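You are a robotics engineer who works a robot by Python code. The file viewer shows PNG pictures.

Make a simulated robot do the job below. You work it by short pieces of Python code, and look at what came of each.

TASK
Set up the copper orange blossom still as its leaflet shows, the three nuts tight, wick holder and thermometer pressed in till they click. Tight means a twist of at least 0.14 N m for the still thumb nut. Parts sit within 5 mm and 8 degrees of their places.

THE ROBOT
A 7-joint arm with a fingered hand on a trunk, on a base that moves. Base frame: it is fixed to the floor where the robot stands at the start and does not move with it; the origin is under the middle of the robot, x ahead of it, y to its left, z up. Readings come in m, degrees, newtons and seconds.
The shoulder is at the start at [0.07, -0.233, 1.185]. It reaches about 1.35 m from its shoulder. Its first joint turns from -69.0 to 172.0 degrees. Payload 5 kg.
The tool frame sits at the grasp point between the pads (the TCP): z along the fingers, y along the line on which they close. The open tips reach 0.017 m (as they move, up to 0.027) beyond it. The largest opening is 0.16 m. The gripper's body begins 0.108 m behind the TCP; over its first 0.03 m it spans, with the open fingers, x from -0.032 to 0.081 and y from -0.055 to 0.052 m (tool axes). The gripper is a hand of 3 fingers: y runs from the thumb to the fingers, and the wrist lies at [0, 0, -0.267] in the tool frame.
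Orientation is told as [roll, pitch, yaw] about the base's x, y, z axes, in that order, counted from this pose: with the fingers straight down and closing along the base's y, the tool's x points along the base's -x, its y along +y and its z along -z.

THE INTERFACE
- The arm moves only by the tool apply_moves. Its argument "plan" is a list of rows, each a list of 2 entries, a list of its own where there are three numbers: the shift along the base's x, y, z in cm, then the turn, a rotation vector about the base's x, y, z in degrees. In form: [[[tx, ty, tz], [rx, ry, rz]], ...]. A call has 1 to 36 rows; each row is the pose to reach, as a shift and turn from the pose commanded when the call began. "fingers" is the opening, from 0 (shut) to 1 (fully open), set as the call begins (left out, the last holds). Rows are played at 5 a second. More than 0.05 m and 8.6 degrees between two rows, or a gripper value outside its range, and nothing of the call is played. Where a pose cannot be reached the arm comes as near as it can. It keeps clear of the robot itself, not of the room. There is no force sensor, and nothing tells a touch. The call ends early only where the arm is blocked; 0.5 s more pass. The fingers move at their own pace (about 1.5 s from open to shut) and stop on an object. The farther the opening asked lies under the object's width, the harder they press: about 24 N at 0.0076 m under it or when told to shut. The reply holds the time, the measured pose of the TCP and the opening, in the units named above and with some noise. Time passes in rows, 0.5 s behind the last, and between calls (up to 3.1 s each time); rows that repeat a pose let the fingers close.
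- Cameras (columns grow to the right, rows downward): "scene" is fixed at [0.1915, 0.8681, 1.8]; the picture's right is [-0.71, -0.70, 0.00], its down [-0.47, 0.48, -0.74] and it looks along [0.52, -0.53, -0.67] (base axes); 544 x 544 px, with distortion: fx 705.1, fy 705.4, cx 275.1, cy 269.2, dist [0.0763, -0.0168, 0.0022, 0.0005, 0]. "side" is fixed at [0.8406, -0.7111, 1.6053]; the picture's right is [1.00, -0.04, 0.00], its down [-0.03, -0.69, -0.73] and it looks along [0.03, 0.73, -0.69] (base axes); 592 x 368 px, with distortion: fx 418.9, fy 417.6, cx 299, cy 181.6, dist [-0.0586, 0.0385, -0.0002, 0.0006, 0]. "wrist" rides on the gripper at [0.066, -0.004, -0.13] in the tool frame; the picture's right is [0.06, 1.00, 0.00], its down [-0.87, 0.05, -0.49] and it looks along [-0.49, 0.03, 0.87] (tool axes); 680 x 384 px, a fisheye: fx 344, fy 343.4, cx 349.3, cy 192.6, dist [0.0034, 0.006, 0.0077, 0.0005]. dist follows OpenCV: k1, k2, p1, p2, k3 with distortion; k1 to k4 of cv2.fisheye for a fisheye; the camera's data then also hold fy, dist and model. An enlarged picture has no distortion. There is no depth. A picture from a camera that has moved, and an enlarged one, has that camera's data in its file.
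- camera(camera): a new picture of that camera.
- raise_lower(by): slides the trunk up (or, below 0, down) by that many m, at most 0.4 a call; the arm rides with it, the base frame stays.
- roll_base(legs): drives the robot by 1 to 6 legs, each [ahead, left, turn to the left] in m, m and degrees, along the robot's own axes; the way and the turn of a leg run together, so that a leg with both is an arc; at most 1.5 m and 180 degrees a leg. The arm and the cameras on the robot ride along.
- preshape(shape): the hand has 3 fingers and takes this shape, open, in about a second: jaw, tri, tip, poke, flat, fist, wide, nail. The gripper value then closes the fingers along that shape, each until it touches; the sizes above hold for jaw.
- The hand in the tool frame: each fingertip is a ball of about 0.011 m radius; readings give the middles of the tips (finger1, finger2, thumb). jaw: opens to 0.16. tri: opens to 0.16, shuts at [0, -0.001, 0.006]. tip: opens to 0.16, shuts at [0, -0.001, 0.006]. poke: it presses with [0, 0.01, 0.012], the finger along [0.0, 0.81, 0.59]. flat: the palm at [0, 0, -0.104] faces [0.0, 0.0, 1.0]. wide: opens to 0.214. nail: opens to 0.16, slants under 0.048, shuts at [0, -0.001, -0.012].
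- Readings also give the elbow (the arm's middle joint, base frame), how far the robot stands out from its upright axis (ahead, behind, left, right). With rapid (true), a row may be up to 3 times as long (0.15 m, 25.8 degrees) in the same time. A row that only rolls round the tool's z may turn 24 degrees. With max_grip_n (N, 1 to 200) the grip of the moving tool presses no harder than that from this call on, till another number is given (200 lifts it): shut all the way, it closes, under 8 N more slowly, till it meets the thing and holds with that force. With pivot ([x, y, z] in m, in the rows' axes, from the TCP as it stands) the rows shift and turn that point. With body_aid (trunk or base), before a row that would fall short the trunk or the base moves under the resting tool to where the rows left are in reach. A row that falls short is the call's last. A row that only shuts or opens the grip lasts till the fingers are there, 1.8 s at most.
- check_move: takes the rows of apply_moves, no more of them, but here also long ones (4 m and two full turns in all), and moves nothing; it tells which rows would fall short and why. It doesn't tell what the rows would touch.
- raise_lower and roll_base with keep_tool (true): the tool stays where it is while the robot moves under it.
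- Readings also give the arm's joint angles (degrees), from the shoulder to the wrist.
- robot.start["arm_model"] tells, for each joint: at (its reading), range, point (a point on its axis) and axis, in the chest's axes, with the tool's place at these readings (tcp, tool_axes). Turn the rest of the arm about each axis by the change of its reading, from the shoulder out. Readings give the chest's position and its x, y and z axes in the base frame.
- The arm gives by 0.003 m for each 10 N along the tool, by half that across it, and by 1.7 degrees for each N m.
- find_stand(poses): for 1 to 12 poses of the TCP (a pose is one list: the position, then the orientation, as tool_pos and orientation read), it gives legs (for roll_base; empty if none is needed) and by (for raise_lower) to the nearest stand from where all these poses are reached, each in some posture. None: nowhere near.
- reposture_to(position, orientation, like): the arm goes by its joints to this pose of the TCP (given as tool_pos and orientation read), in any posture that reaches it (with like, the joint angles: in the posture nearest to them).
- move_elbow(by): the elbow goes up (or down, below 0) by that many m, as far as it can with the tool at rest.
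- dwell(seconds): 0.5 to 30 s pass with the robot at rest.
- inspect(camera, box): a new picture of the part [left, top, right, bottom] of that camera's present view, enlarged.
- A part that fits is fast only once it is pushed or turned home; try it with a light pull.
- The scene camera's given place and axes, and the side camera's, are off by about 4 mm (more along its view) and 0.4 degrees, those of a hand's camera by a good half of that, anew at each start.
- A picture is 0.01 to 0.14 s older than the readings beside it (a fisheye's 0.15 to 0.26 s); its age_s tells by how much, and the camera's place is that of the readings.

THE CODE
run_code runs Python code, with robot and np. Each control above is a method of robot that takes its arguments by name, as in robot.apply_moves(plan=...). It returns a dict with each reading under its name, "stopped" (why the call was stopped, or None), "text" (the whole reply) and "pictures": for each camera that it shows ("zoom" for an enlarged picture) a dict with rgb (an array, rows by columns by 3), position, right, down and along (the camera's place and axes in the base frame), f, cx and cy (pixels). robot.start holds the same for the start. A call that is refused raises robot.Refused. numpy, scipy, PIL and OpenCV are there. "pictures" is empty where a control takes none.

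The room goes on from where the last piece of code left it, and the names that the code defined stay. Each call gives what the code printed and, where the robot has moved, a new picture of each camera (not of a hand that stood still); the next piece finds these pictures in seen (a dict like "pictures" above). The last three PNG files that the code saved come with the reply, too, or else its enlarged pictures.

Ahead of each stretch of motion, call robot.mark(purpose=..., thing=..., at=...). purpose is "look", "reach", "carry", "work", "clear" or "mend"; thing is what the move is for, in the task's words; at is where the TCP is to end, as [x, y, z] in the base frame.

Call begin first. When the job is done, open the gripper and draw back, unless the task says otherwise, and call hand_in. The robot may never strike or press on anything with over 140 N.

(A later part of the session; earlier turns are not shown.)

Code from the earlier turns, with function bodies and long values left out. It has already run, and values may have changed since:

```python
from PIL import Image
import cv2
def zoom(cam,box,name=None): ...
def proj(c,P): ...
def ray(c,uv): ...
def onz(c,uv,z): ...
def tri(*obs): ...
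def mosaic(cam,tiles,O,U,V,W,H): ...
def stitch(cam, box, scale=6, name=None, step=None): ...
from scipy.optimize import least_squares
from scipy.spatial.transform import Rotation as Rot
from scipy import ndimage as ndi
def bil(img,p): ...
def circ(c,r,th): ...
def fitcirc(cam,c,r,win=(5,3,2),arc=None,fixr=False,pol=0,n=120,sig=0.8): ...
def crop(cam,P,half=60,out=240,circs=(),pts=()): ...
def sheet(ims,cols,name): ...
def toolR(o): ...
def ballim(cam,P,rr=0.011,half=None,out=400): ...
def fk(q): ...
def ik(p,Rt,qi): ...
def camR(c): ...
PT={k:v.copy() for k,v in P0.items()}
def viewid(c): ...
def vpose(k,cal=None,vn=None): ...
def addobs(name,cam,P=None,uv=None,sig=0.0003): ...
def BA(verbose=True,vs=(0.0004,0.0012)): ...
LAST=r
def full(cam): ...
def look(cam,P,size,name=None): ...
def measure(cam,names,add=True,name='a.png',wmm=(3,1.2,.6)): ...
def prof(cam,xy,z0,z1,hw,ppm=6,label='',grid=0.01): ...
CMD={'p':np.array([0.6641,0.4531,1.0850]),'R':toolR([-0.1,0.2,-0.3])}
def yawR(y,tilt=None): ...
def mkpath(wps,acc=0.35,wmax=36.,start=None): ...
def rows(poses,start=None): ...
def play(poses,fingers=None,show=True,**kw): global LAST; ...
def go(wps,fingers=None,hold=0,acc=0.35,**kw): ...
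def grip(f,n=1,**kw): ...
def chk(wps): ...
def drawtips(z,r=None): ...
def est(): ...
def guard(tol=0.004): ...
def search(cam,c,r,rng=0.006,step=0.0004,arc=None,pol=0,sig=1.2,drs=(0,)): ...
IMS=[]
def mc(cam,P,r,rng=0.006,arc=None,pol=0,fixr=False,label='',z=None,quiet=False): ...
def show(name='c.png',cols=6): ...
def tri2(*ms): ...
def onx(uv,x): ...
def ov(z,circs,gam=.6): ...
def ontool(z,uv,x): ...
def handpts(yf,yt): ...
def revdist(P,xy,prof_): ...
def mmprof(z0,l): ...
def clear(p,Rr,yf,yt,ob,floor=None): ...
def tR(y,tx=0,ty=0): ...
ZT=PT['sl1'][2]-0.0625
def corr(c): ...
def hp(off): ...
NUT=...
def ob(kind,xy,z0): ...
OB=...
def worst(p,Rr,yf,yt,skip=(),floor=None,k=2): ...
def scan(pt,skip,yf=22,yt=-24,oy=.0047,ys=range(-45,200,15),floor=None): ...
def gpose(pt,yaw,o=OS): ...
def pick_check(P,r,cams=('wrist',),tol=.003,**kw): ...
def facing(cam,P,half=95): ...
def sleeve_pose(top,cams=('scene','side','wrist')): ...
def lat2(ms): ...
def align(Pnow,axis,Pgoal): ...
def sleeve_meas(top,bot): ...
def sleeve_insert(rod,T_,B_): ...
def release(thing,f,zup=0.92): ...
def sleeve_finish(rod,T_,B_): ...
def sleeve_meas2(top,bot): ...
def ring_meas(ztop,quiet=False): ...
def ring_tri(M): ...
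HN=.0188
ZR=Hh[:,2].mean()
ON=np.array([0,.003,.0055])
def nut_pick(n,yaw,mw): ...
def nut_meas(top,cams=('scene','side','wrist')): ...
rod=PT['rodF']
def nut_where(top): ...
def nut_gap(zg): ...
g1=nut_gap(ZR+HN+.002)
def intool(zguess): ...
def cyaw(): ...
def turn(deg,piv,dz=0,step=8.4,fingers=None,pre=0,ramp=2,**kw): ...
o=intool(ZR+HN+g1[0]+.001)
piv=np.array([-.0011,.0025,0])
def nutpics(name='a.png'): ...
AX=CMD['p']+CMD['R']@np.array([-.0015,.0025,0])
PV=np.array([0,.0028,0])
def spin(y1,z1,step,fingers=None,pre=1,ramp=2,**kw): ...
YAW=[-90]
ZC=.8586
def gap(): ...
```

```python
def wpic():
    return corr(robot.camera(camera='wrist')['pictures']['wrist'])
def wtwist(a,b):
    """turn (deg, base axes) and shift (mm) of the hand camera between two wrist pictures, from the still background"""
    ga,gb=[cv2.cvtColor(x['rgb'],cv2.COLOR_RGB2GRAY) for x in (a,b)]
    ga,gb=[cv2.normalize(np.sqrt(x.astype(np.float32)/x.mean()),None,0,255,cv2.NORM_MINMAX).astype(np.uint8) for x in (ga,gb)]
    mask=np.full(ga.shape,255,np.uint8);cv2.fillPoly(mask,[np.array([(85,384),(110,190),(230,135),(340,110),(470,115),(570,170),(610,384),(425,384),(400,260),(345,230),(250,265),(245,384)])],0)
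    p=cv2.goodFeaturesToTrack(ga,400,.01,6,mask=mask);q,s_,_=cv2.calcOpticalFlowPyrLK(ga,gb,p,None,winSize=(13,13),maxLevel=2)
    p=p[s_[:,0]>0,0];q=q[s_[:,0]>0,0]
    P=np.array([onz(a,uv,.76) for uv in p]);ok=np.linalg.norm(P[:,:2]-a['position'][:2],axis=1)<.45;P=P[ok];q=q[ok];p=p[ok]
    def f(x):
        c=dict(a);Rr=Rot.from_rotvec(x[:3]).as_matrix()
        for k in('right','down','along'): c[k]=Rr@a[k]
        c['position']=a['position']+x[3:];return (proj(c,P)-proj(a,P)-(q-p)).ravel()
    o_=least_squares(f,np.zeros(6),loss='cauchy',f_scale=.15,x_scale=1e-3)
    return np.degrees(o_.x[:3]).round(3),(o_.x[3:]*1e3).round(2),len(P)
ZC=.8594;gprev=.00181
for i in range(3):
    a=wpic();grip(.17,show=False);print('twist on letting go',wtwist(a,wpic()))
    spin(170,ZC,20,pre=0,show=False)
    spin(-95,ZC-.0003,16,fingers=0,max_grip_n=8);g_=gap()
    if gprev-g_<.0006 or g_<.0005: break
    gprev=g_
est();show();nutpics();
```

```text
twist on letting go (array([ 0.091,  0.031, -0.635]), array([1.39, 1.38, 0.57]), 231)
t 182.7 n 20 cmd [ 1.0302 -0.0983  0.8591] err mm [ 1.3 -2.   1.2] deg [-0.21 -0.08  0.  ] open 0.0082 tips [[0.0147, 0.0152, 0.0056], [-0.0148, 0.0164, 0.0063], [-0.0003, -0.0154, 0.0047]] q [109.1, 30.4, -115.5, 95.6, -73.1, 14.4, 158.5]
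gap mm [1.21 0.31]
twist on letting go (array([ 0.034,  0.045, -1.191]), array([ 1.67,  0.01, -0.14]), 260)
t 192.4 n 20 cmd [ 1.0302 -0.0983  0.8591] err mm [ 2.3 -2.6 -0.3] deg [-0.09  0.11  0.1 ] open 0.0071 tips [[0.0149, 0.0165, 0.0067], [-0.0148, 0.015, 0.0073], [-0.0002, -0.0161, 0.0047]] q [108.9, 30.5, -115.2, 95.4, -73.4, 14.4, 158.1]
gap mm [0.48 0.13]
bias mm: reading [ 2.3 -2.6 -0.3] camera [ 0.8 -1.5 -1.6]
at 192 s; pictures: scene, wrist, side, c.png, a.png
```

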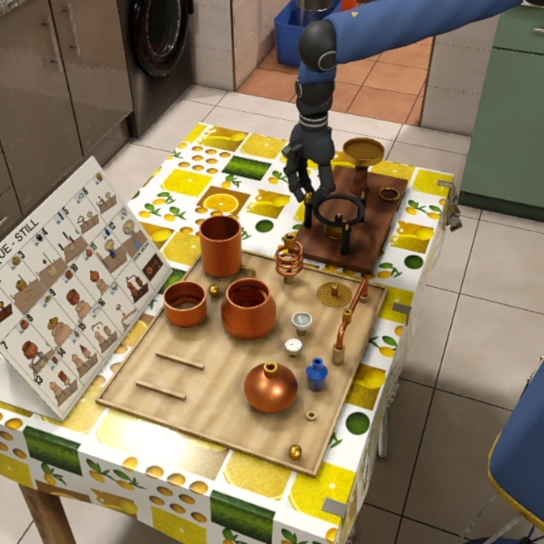

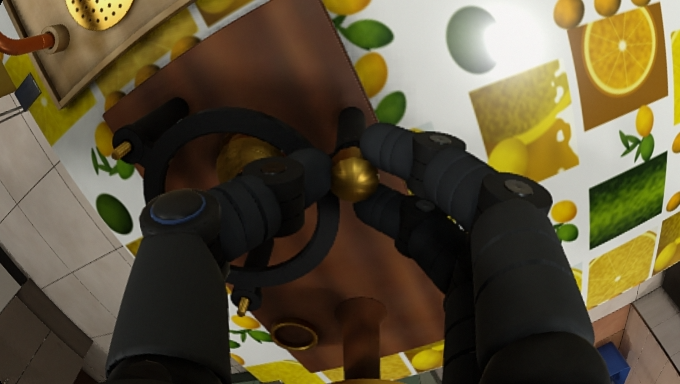

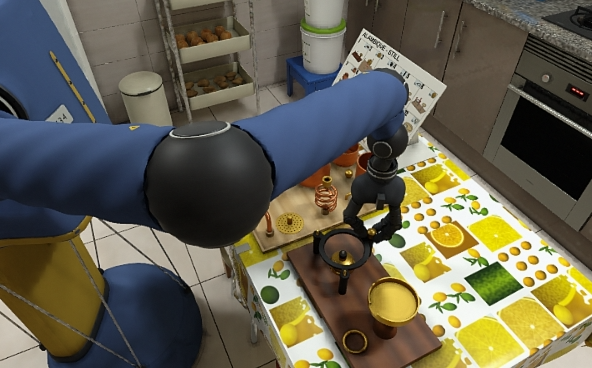

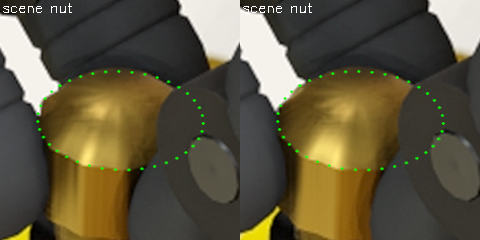

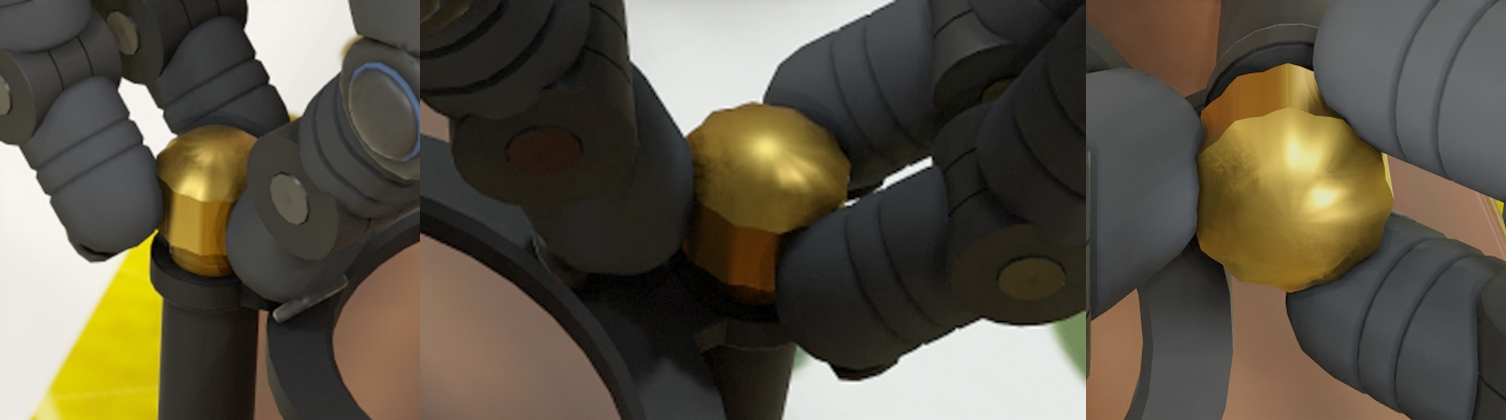

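```python
def phase(cam='wrist',zt=None,arcs=None):
    """angle (mod 30 deg, base frame) of the nut's flutes, from its outline"""
    m=mc(cam,[rod[0],rod[1],zt or ZR+HN+.0003],.011,label='nut',rng=.005,quiet=True);z,c,r=m
    img=np.sqrt(ndi.gaussian_filter(z['rgb'].astype(np.float32),(1.5,1.5,0))+8)
    th=np.radians(np.arange(0,360,1.5));rr=np.arange(r-.0008,r+.00081,.00004)
    P=c+rr[None,:,None]*np.stack([np.cos(th),np.sin(th),0*th],-1)[:,None]
    v=bil(img,proj(z,P.reshape(-1,3)).reshape(len(th),len(rr),2));g_=np.linalg.norm(v[:,4:]-v[:,:-4],axis=2)
    e=rr[2:-2][g_.argmax(1)];w=np.clip(g_.max(1)/np.percentile(g_.max(1),60),0,1)**2
    e=e-ndi.median_filter(e,21,mode='wrap');e=np.clip(e,-.0003,.0003)
    h=np.sum(w*e*np.exp(12j*th))/w.sum()
    return round(float(np.degrees(np.angle(h))/12%30),1),round(float(abs(h)*1e3),3)
print('phase',phase())
a=wpic();grip(.17,show=False);print('twist on letting go',wtwist(a,wpic()));print('phase',phase())
spin(170,.8588,20,pre=0,show=False);print('gap',gap(),'phase',phase('scene'))
spin(70,.8586,12,fingers=0,max_grip_n=8);gap();show();nutpics();
```

```text
phase (29.0, 0.121)
twist on letting go (array([ 0.043,  0.005, -0.449]), array([ 1.02,  1.  , -0.04]), 247)
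phase (29.2, 0.14)
gap mm [0.44 0.06]
gap 0.00043587303826508883 phase (29.0, 0.077)
t 200.9 n 12 cmd [ 1.0356 -0.0995  0.8586] err mm [ 1.5 -1.   1.7] deg [0.26 0.12 0.  ] open 0.0093 tips [[0.0149, 0.0134, 0.0072], [-0.0159, 0.0133, 0.0058], [-0.0002, -0.0182, 0.0045]] q [110.8, 29.6, -118.7, 95.0, -70.4, 16.3, -6.5]
gap mm [0.27 0.19]
at 201 s; pictures: scene, wrist, side, c.png, a.png
```

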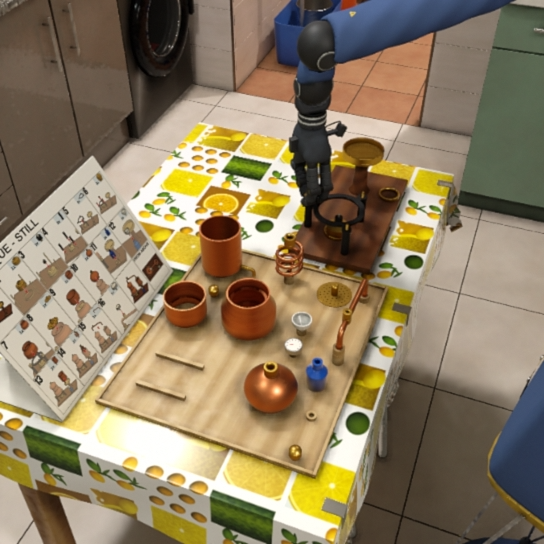

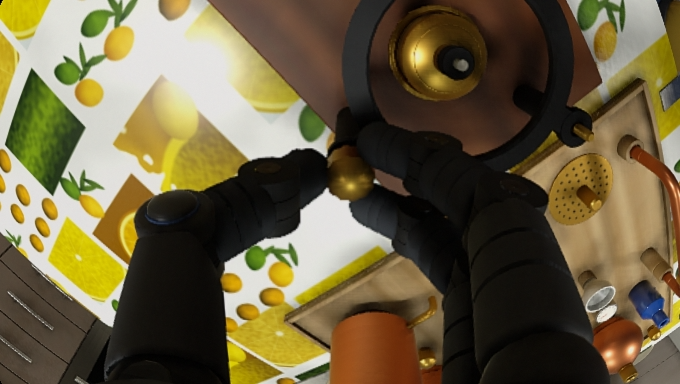

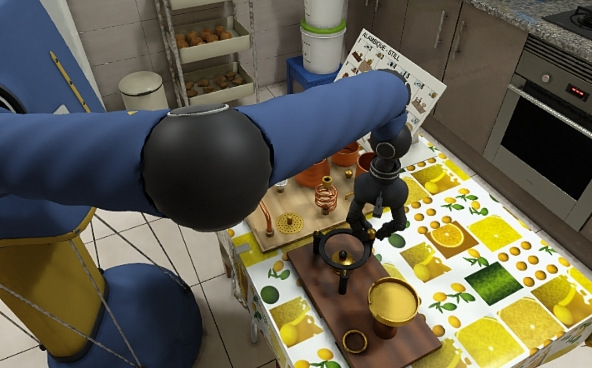

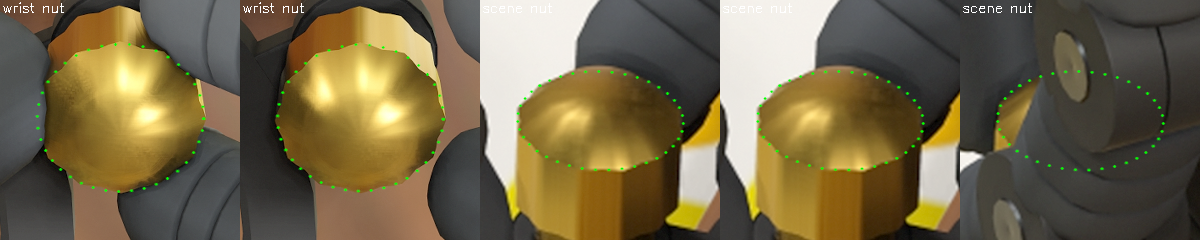

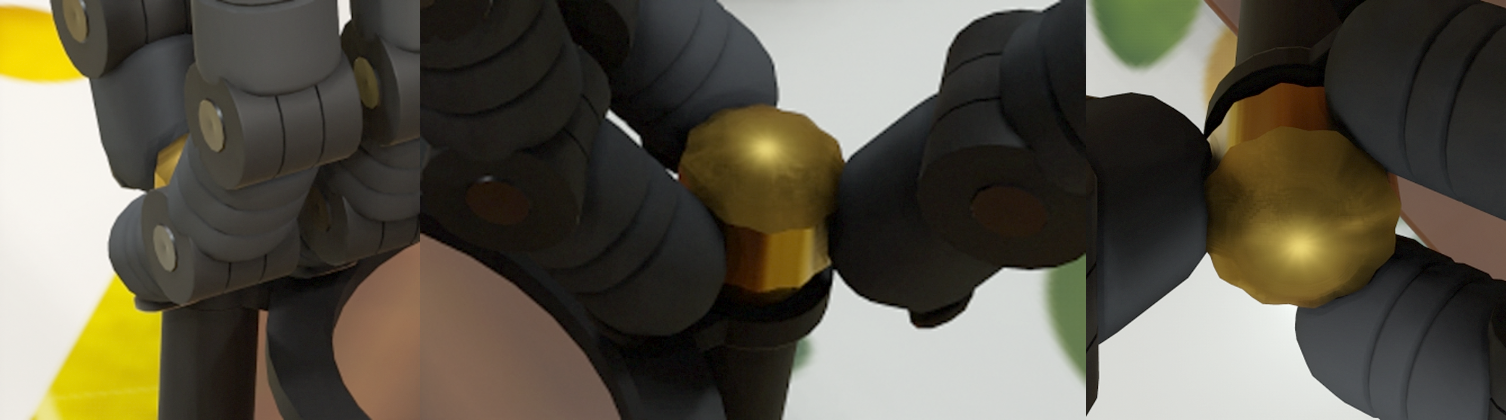

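```python
print(phase(),phase('side'),gap());show();nutpics();
```

```text
gap mm [0.19 0.14]
(22.2, 0.08) (22.8, 0.065) 0.00019126634935362485
at 201 s; pictures: c.png, a.png
```

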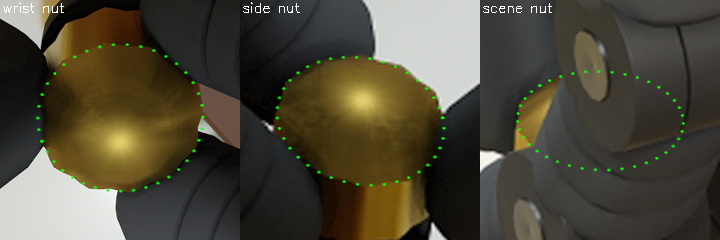

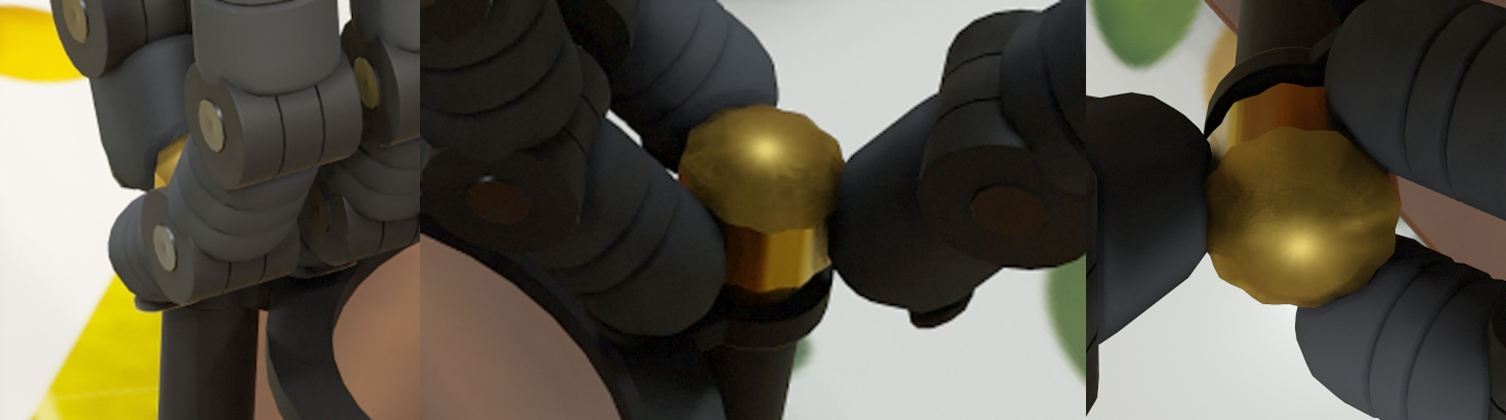

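```python
def twist(deg,F=None,hold=2,step=8):
    y0=YAW[0];n=int(np.ceil(abs(deg)/step));ps=[]
    for s_ in list(np.linspace(0,1,n+1)[1:])+[1]*hold:
        Rr=yawR(y0+deg*s_);ps.append((np.array([AX[0],AX[1],CMD['p'][2]])-Rr@PV,Rr))
    kw={} if F is None else {'max_grip_n':F}
    play(ps,**kw);YAW[0]=y0+deg
ph0=phase()[0];twist(-40);print('before',ph0,'if following',(ph0-40)%30,'now',phase(),phase('side'));show();nutpics();
```

```text
t 202.4 n 7 cmd [ 1.0344 -0.1009  0.8586] err mm [ 2.2 -2.8 -0.1] deg [ 0.19 -0.12 -0.4 ] open 0.0087 tips [[0.0149, 0.0134, 0.0072], [-0.0144, 0.0139, 0.0048], [-0.0002, -0.0182, 0.0045]] q [110.3, 30.1, -117.7, 95.3, -71.1, 15.4, 33.7]
before 22.1 if following 12.100000000000001 now (19.0, 0.082) (19.1, 0.1)
at 202 s; pictures: scene, wrist, side, c.png, a.png
```

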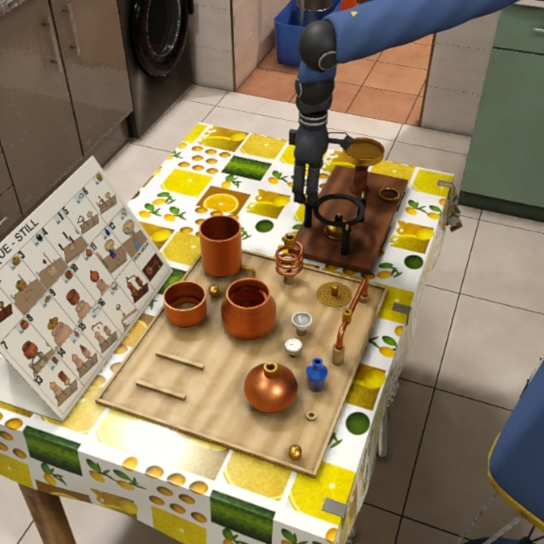

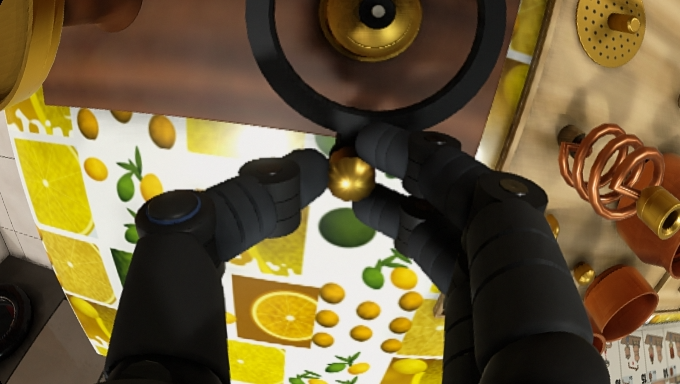

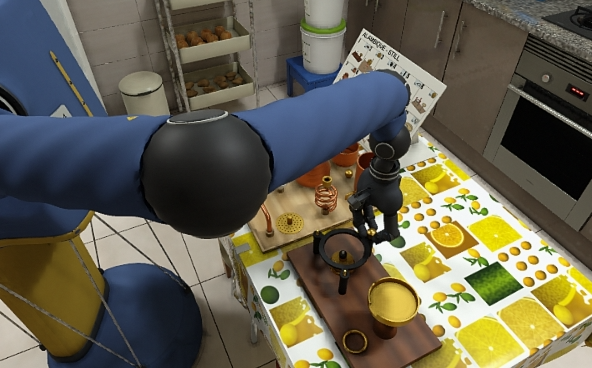

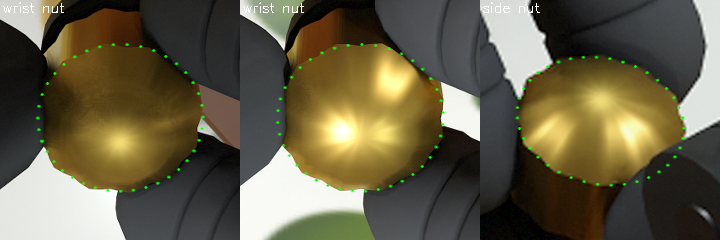

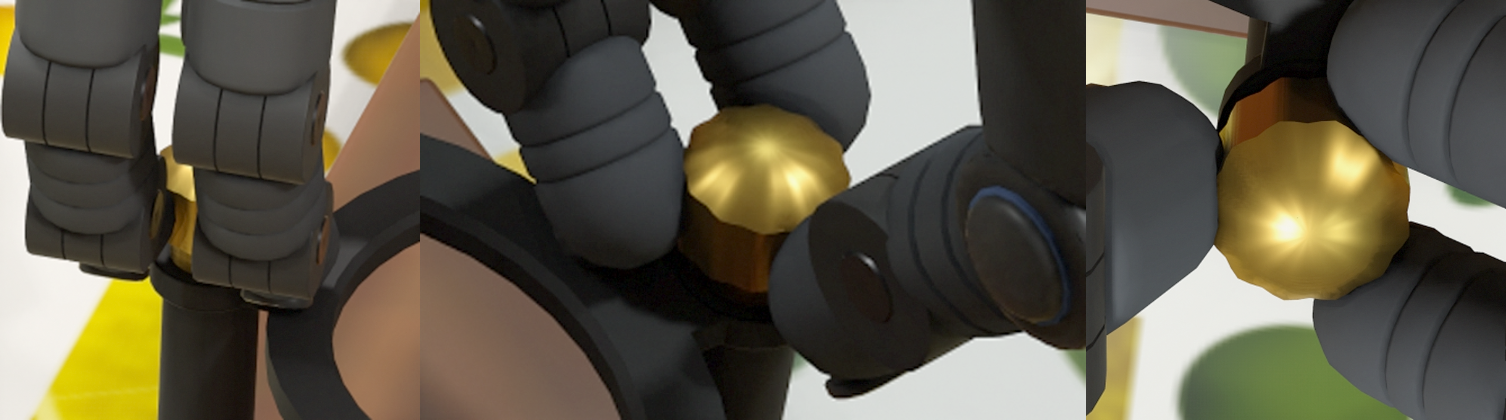

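```python
ph0=19.0;twist(-20);print('before',ph0,'if following',(ph0-20)%30,'now',phase(),phase('side'));show();nutpics();est()
for k in ('rodL','rodR'): mc('side',PT[k],.002,label=k,rng=.002,fixr=True);mc('scene',PT[k],.002,label=k,rng=.002,fixr=True)
IMS.clear()
```

```text
t 203.5 n 5 cmd [ 1.0334 -0.1013  0.8586] err mm [ 1.7 -1.8 -0.3] deg [ 0.37 -0.34  0.2 ] open 0.0084 tips [[0.0149, 0.0132, 0.0074], [-0.0152, 0.0152, 0.0064], [-0.0002, -0.0182, 0.0045]] q [108.6, 30.9, -114.8, 95.1, -73.3, 14.1, 52.5]
before 19.0 if following 29.0 now (5.1, 0.11) (4.3, 0.11)
bias mm: reading [ 1.7 -1.8 -0.3] camera [ 1.8 -2.  -0.7]
side rodL d mm [-0.12  0.28] r 2.0 res 0.02
scene rodL d mm [ 0.04 -0.12] r 2.0 res 0.02
side rodR d mm [0.02 0.03] r 2.0 res 0.04
scene rodR d mm [0.02 0.14] r 2.0 res 0.04
at 204 s; pictures: scene, wrist, side, c.png, a.png
```

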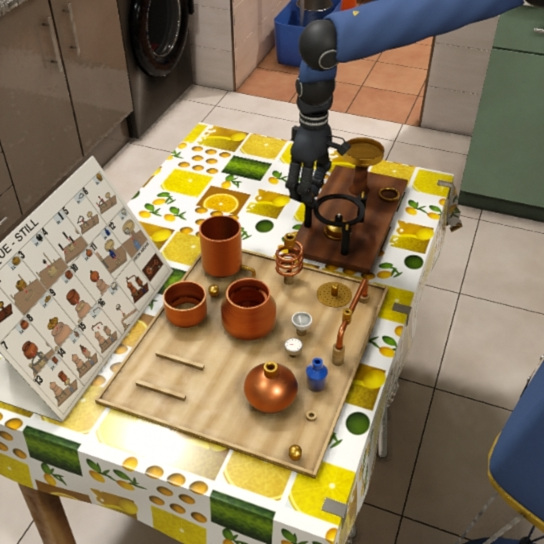

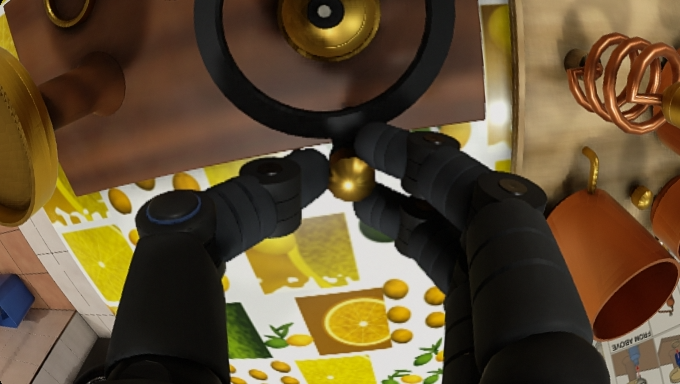

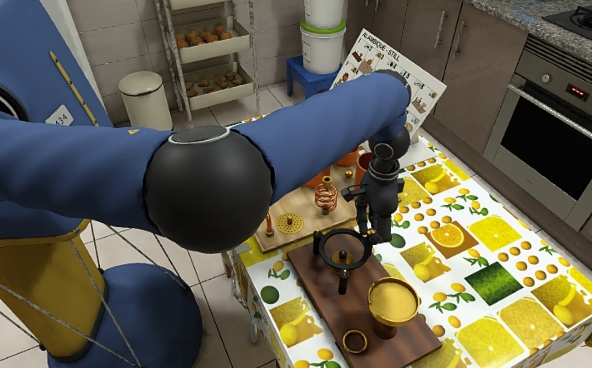

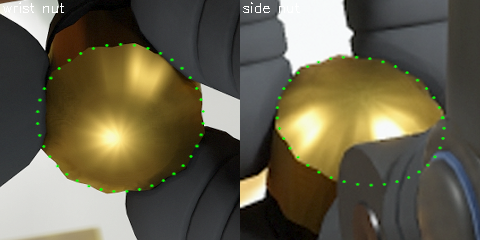

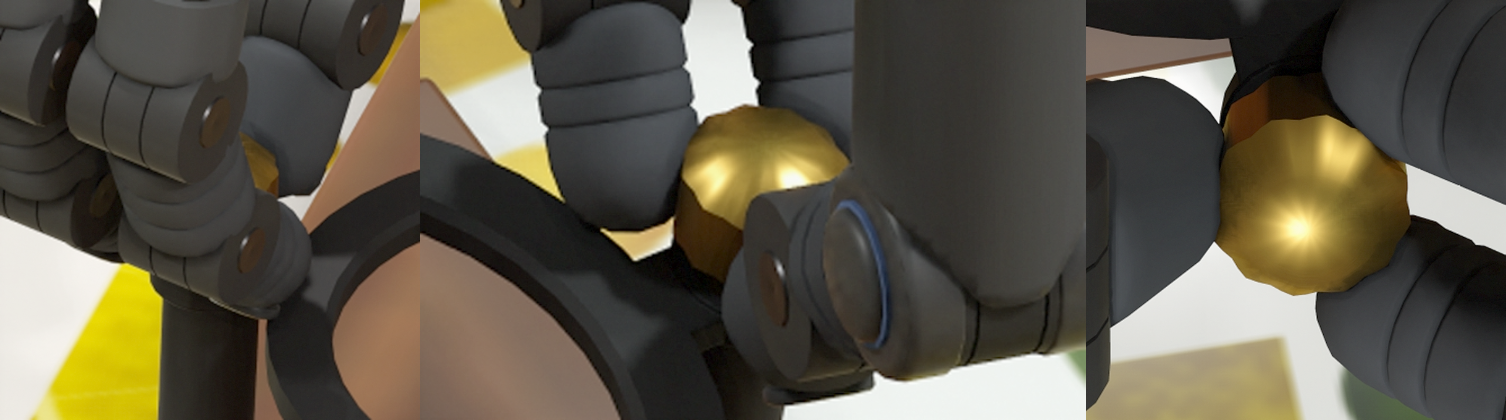

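```python
def tighten(F,stepdeg=20,nmax=5,stop=3.5):
    ph0=phase()[0]
    for i in range(nmax):
        if YAW[0]-stepdeg<-97: print('wrist at its end');return False
        twist(-stepdeg,F=F);ph=phase()[0];mv=(ph0-ph+4)%30-4;print('hand',stepdeg,'nut',round(mv,1),'phase',ph,'yaw',YAW[0]);ph0=ph
        if mv<stop: return True
    return False
tighten(14);gap();show();nutpics();
```

```text
t 204.6 n 5 cmd [ 1.0325 -0.1013  0.8586] err mm [ 1.3 -1.5  0. ] deg [ 0.2  -0.03 -0.1 ] open 0.0092 tips [[0.0148, 0.0134, 0.0057], [-0.015, 0.0146, 0.0063], [-0.0003, -0.0169, 0.0041]] q [109.6, 30.5, -116.7, 95.5, -71.8, 14.9, 73.2]
hand 20 nut 15.7 phase 19.4 yaw -10
t 205.9 n 5 cmd [ 1.0316 -0.1009  0.8586] err mm [ 2.5 -1.9  0.3] deg [ 0.22 -0.01  0.2 ] open 0.0089 tips [[0.0144, 0.0118, 0.0063], [-0.0154, 0.0145, 0.0058], [0.0004, -0.0168, 0.0047]] q [110.8, 30.1, -118.5, 95.8, -70.4, 15.8, 93.6]
hand 20 nut 14.9 phase 4.5 yaw -30
t 206.9 n 5 cmd [ 1.0308 -0.1003  0.8586] err mm [ 1.1 -0.3  0.1] deg [ 0.12 -0.29  0.4 ] open 0.008 tips [[0.0156, 0.0095, 0.0045], [-0.0149, 0.0156, 0.0071], [0.0003, -0.0166, 0.0041]] q [109.0, 30.8, -115.5, 95.8, -72.8, 14.0, 113.0]
hand 20 nut 2.0 phase 2.5 yaw -50
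gap mm [-0.05  0.01]
at 207 s; pictures: scene, wrist, side, c.png, a.png
```

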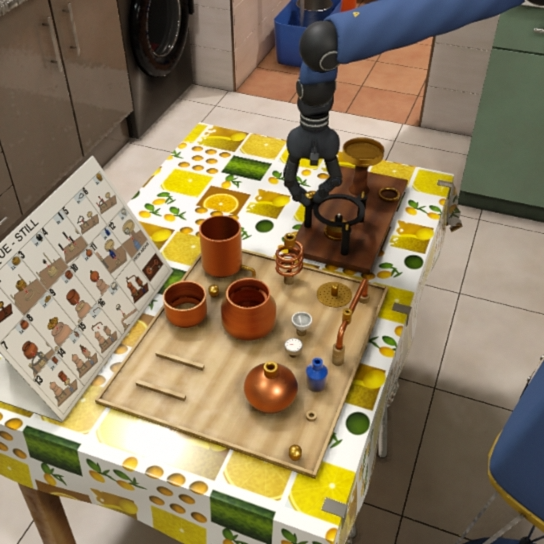

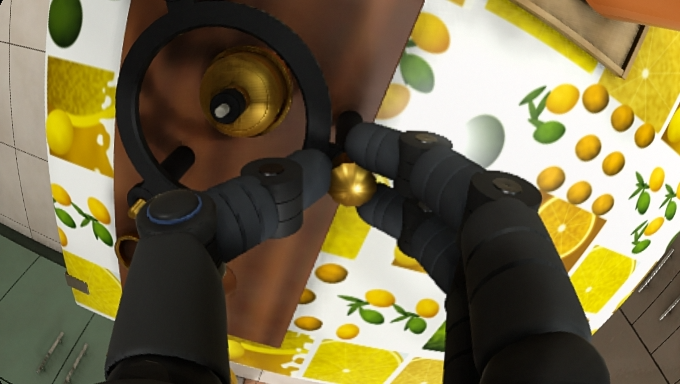

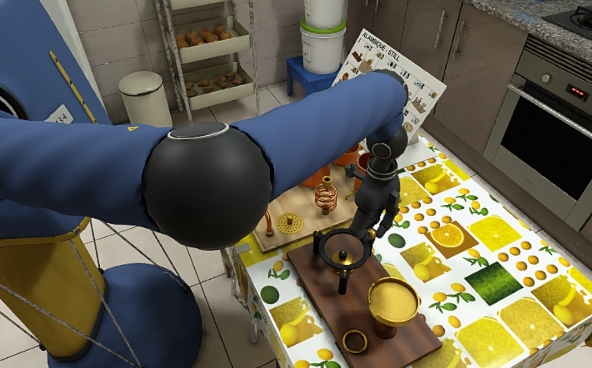

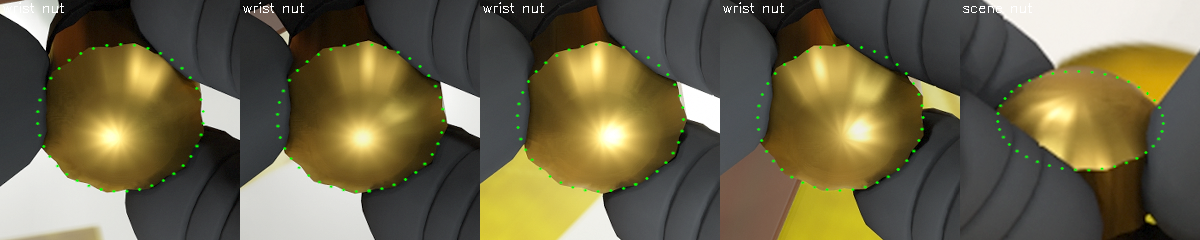

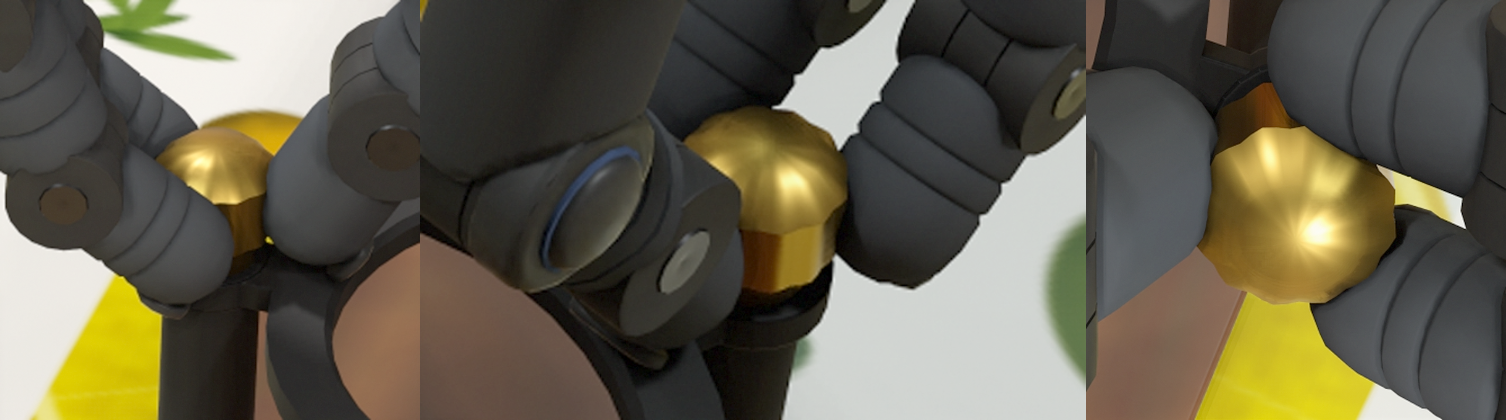

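```python
ph0=phase()[0];twist(-15,F=22,hold=3,step=5);print('nut moved',round((ph0-phase()[0]+4)%30-4,1))
a=wpic();ra=LAST
release('thumb nut',.17);grip(None,2,show=True) if False else None
b_=wpic();print('spring-back',wtwist(a,b_),ra['orientation'],LAST['orientation'],ra['joint angles'],LAST['joint angles'])
print(phase(),gap());show();nutpics();
for k in ('rodL','rodR'): mc('side',PT[k],.002,label=k,rng=.002,fixr=True);mc('scene',PT[k],.002,label=k,rng=.002,fixr=True)
IMS.clear()
```

```text
t 208.2 n 6 cmd [ 1.0304 -0.0997  0.8586] err mm [ 1.3 -0.1 -0.3] deg [ 0.13 -0.27  0.3 ] open 0.008 tips [[0.0152, 0.009, 0.0048], [-0.0149, 0.0156, 0.0071], [-0.0004, -0.016, 0.0039]] q [110.5, 30.1, -118.0, 96.1, -70.7, 15.3, 128.8]
nut moved 11.5
t 209.6 n 1 cmd [ 1.0304 -0.0997  0.8586] err mm [ 2.8 -0.6  0.1] deg [0. 0. 0.] open 0.0271 tips [[0.0143, 0.0246, 0.006], [-0.0148, 0.0241, 0.0058], [-0.0004, -0.0252, 0.0052]] q [110.5, 30.1, -118.0, 95.9, -70.9, 15.4, 129.0]
spring-back (array([-0.051,  0.048, -0.415]), array([ 1.26, -0.65,  0.8 ]), 331) [0.3, 0.0, -64.7] [0.0, 0.0, -65.0] [110.5, 30.1, -118.0, 96.1, -70.7, 15.3, 128.8] [110.5, 30.1, -118.0, 95.9, -70.9, 15.4, 129.0]
gap mm [0.06 0.16]
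(21.6, 0.131) 6.454727003701866e-05
side rodL d mm [-0.12  0.28] r 2.0 res 0.02
scene rodL d mm [ 0.05 -0.11] r 2.0 res 0.02
side rodR d mm [0.02 0.08] r 2.0 res 0.03
scene rodR d mm [0.02 0.13] r 2.0 res 0.04
at 210 s; pictures: scene, wrist, side, c.png, a.png
```

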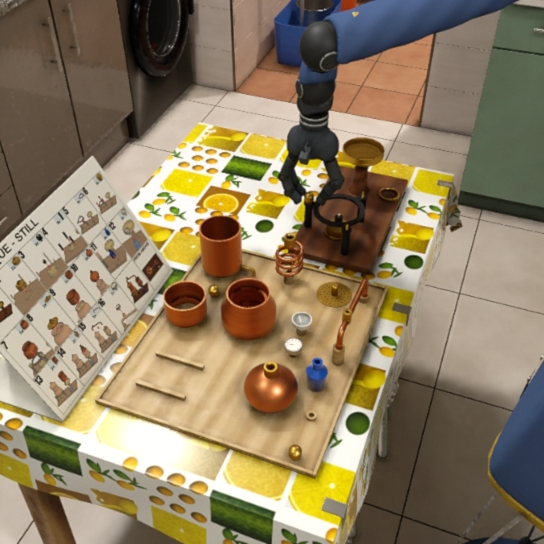

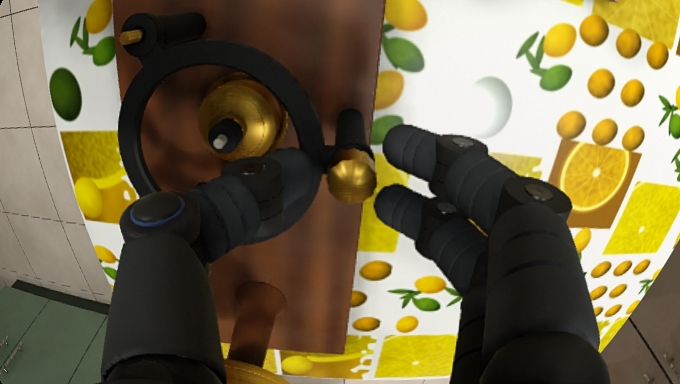

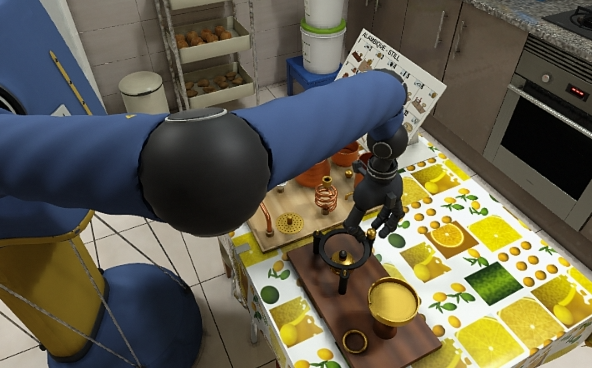

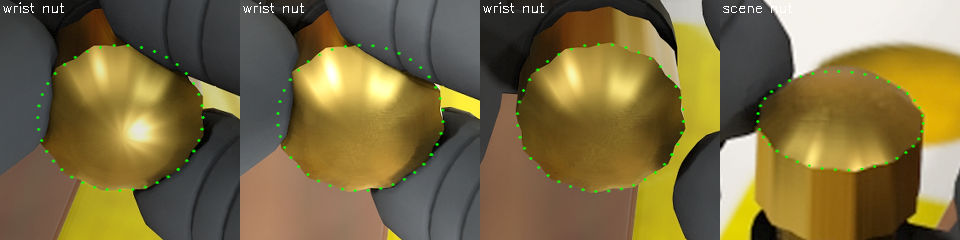

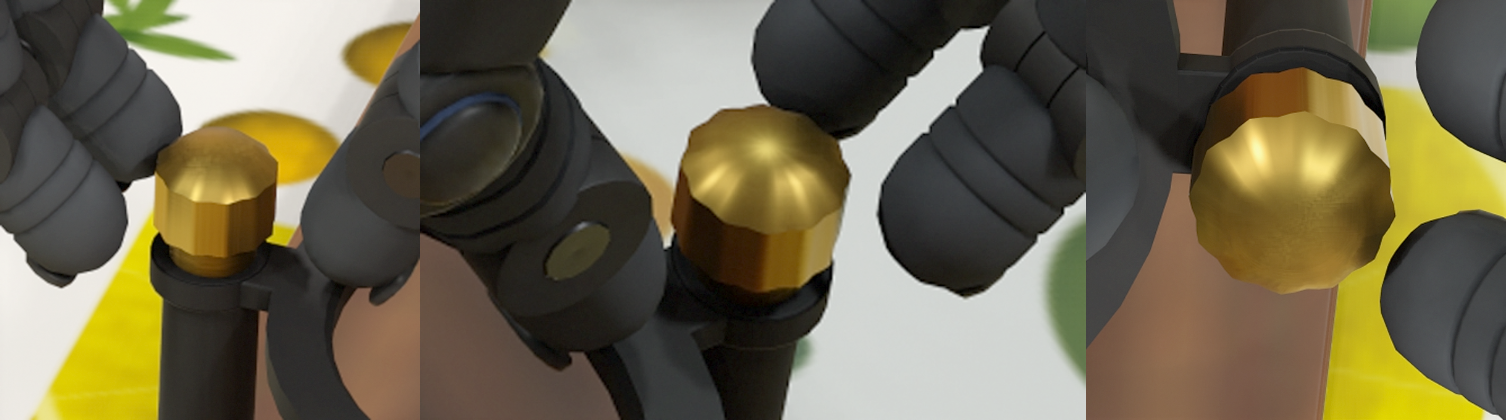

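```python
robot.mark(purpose='work',thing='thumb nut (tighten)',at=list(map(float,CMD['p'])))
AX[:2]+=[-.0003,.0003]
spin(-15,.8586,16,pre=0,show=False);grip(0,max_grip_n=22)
print(tighten(22,nmax=3));show();nutpics();
```

```text
t 212.5 n 1 cmd [ 1.0319 -0.1009  0.8586] err mm [ 2.5 -2.6  0.3] deg [0.03 0.1  0.1 ] open 0.0101 tips [[0.0151, 0.0129, 0.0058], [-0.0149, 0.0145, 0.0066], [0.0003, -0.0178, 0.0048]] q [114.0, 28.3, -124.1, 96.2, -65.7, 18.2, 80.3]
t 213.7 n 5 cmd [ 1.0311 -0.1005  0.8586] err mm [ 1.8 -0.7  0. ] deg [ 0.11 -0.2   0.  ] open 0.0097 tips [[0.0157, 0.0099, 0.0048], [-0.0152, 0.0151, 0.0055], [0.0003, -0.0168, 0.0039]] q [112.7, 29.1, -121.7, 96.4, -67.7, 16.7, 100.0]
hand 20 nut 0.1 phase 22.1 yaw -35
True
at 214 s; pictures: scene, wrist, side, c.png, a.png
```

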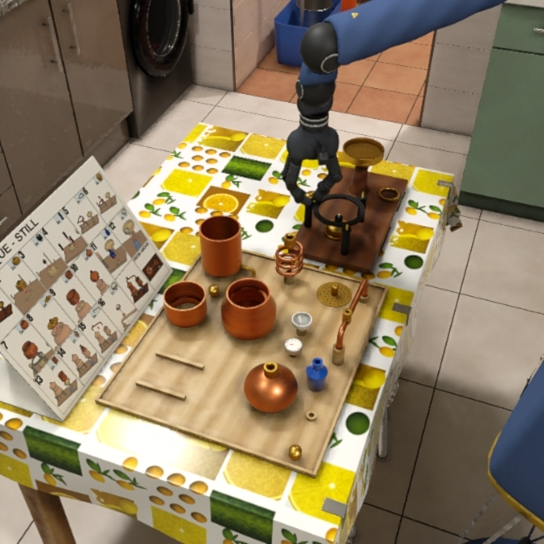

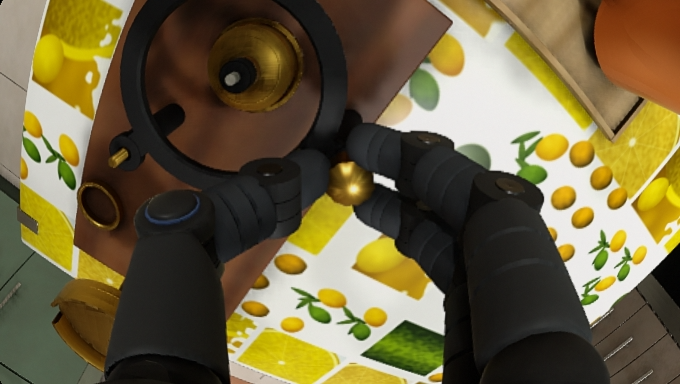

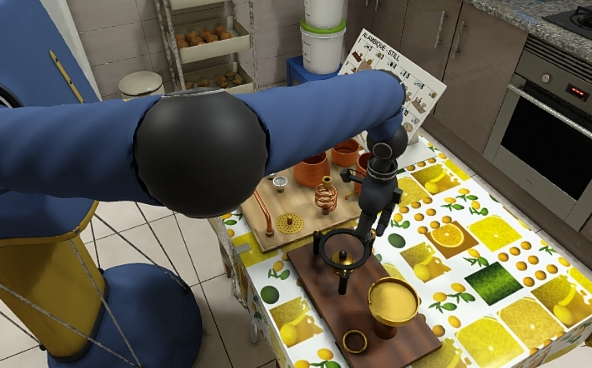

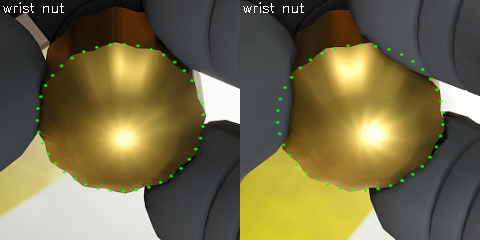

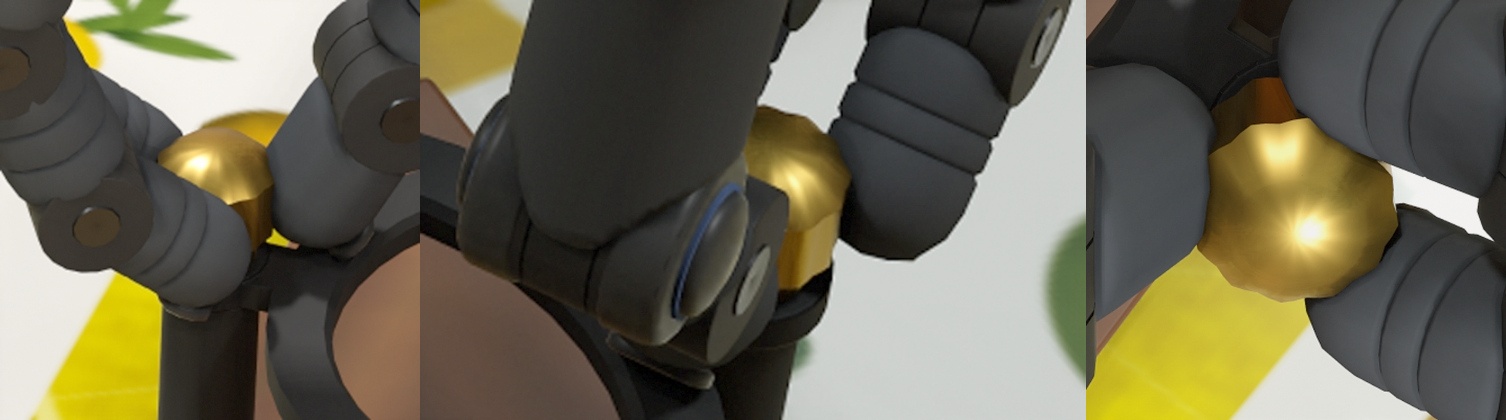

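```python
print(tighten(22,nmax=3));show();nutpics();
```

```text
t 215.0 n 5 cmd [ 1.0304 -0.0998  0.8586] err mm [-0.2 -2.  -0.3] deg [-0.13 -0.34  0.2 ] open 0.0087 tips [[0.0149, 0.0077, 0.0043], [-0.0153, 0.0161, 0.0067], [0.001, -0.0166, 0.0039]] q [110.8, 30.0, -118.5, 96.2, -70.4, 15.3, 119.1]
hand 20 nut 1.0 phase 21.1 yaw -55
True
at 215 s; pictures: scene, wrist, side, c.png, a.png
```

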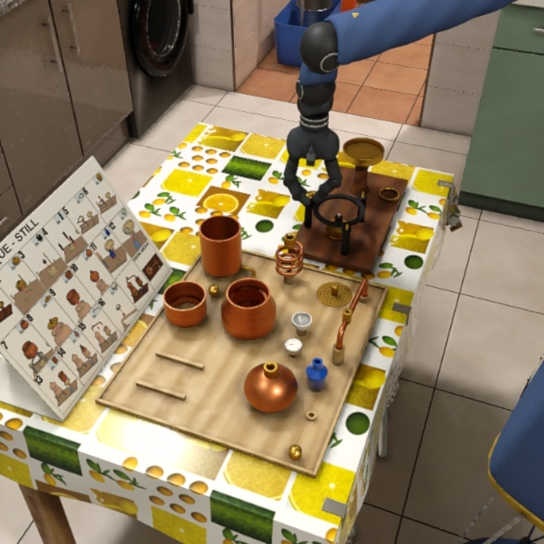

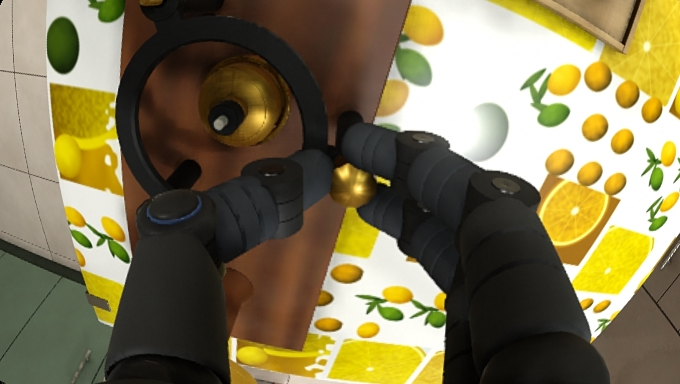

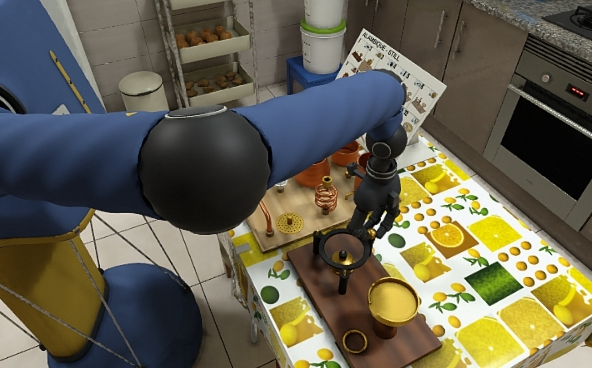

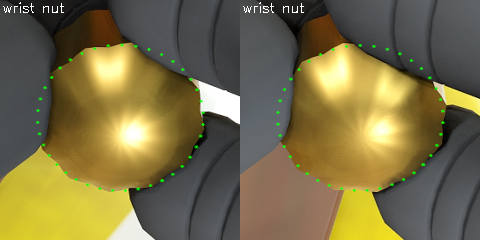

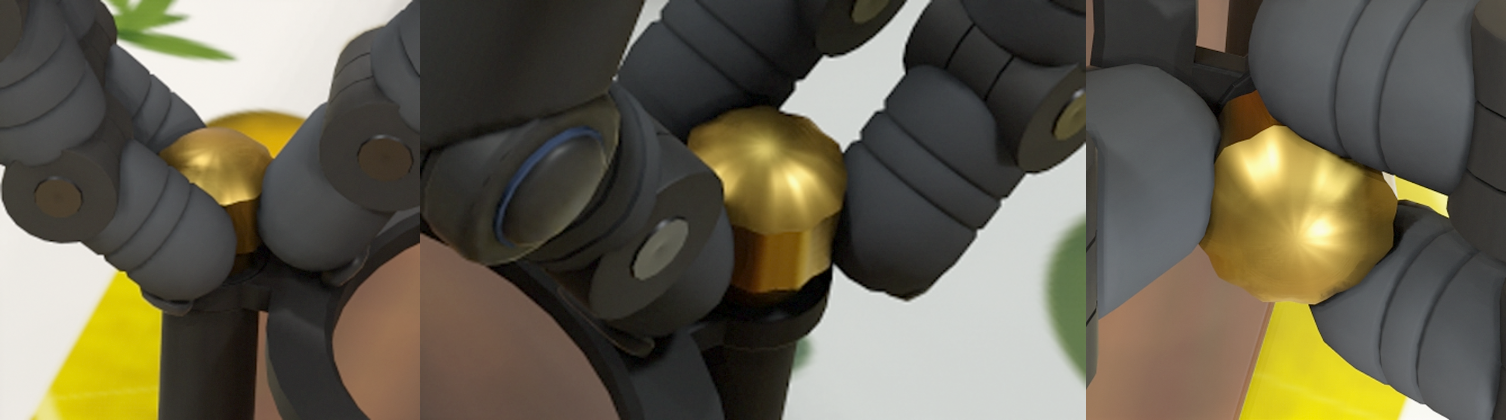

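```python
a=wpic();release('thumb nut',.17);print('spring-back',wtwist(a,wpic()),phase());IMS.clear()
PH={'rodF':phase()[0]};IMS.clear()
OB.pop('n2')
p=CMD['p'].copy();n=np.array([*NUT['n1'][:2],ZT+HN]);g=gpose([n[0],n[1],ZT+.015],120,ON)
robot.mark(purpose='reach',thing='thumb nut',at=list(map(float,g)))
ps=mkpath([((p[0],p[1],.925),-45,.15,.03),((p[0]-.08,p[1]+.09,.945),-5,.2,.04),((g[0],g[1],.925),100,.2,.06),((g[0],g[1],.815),120,.12)],wmax=41);play(ps);est()
mw=mc('wrist',n,.011,label='nut',rng=.005);mc('scene',n,.011,label='nut',rng=.005);show()
```

```text
t 216.4 n 1 cmd [ 1.0304 -0.0998  0.8586] err mm [ 2.  -0.9  1.2] deg [ 0.03 -0.22  0.1 ] open 0.0274 tips [[0.0155, 0.025, 0.0059], [-0.0153, 0.0241, 0.0058], [0.0001, -0.0259, 0.0049]] q [111.2, 29.7, -119.3, 96.1, -69.8, 15.8, 119.2]
spring-back (array([ 0.036,  0.079, -0.111]), array([ 1.59, -1.08,  1.03]), 303) (20.3, 0.141)
t 222.8 n 27 cmd [0.6405 0.3613 0.815 ] err mm [ 1.2 -2.8  0.1] deg [-0.05  0.09 -0.  ] open 0.0269 tips [[0.0153, 0.0243, 0.0069], [-0.0153, 0.0241, 0.0058], [0.0001, -0.0259, 0.0049]] q [118.2, -16.0, -112.3, 114.5, -51.9, 12.9, 9.3]
bias mm: reading [ 1.2 -2.8  0.1] camera [ 1.1 -1.1  1. ]
wrist nut d mm [0.39 1.78] r 10.98 res 0.12
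scene nut d mm [-0.01 -0.03] r 10.96 res 0.12
at 223 s; pictures: scene, wrist, side, c.png
```

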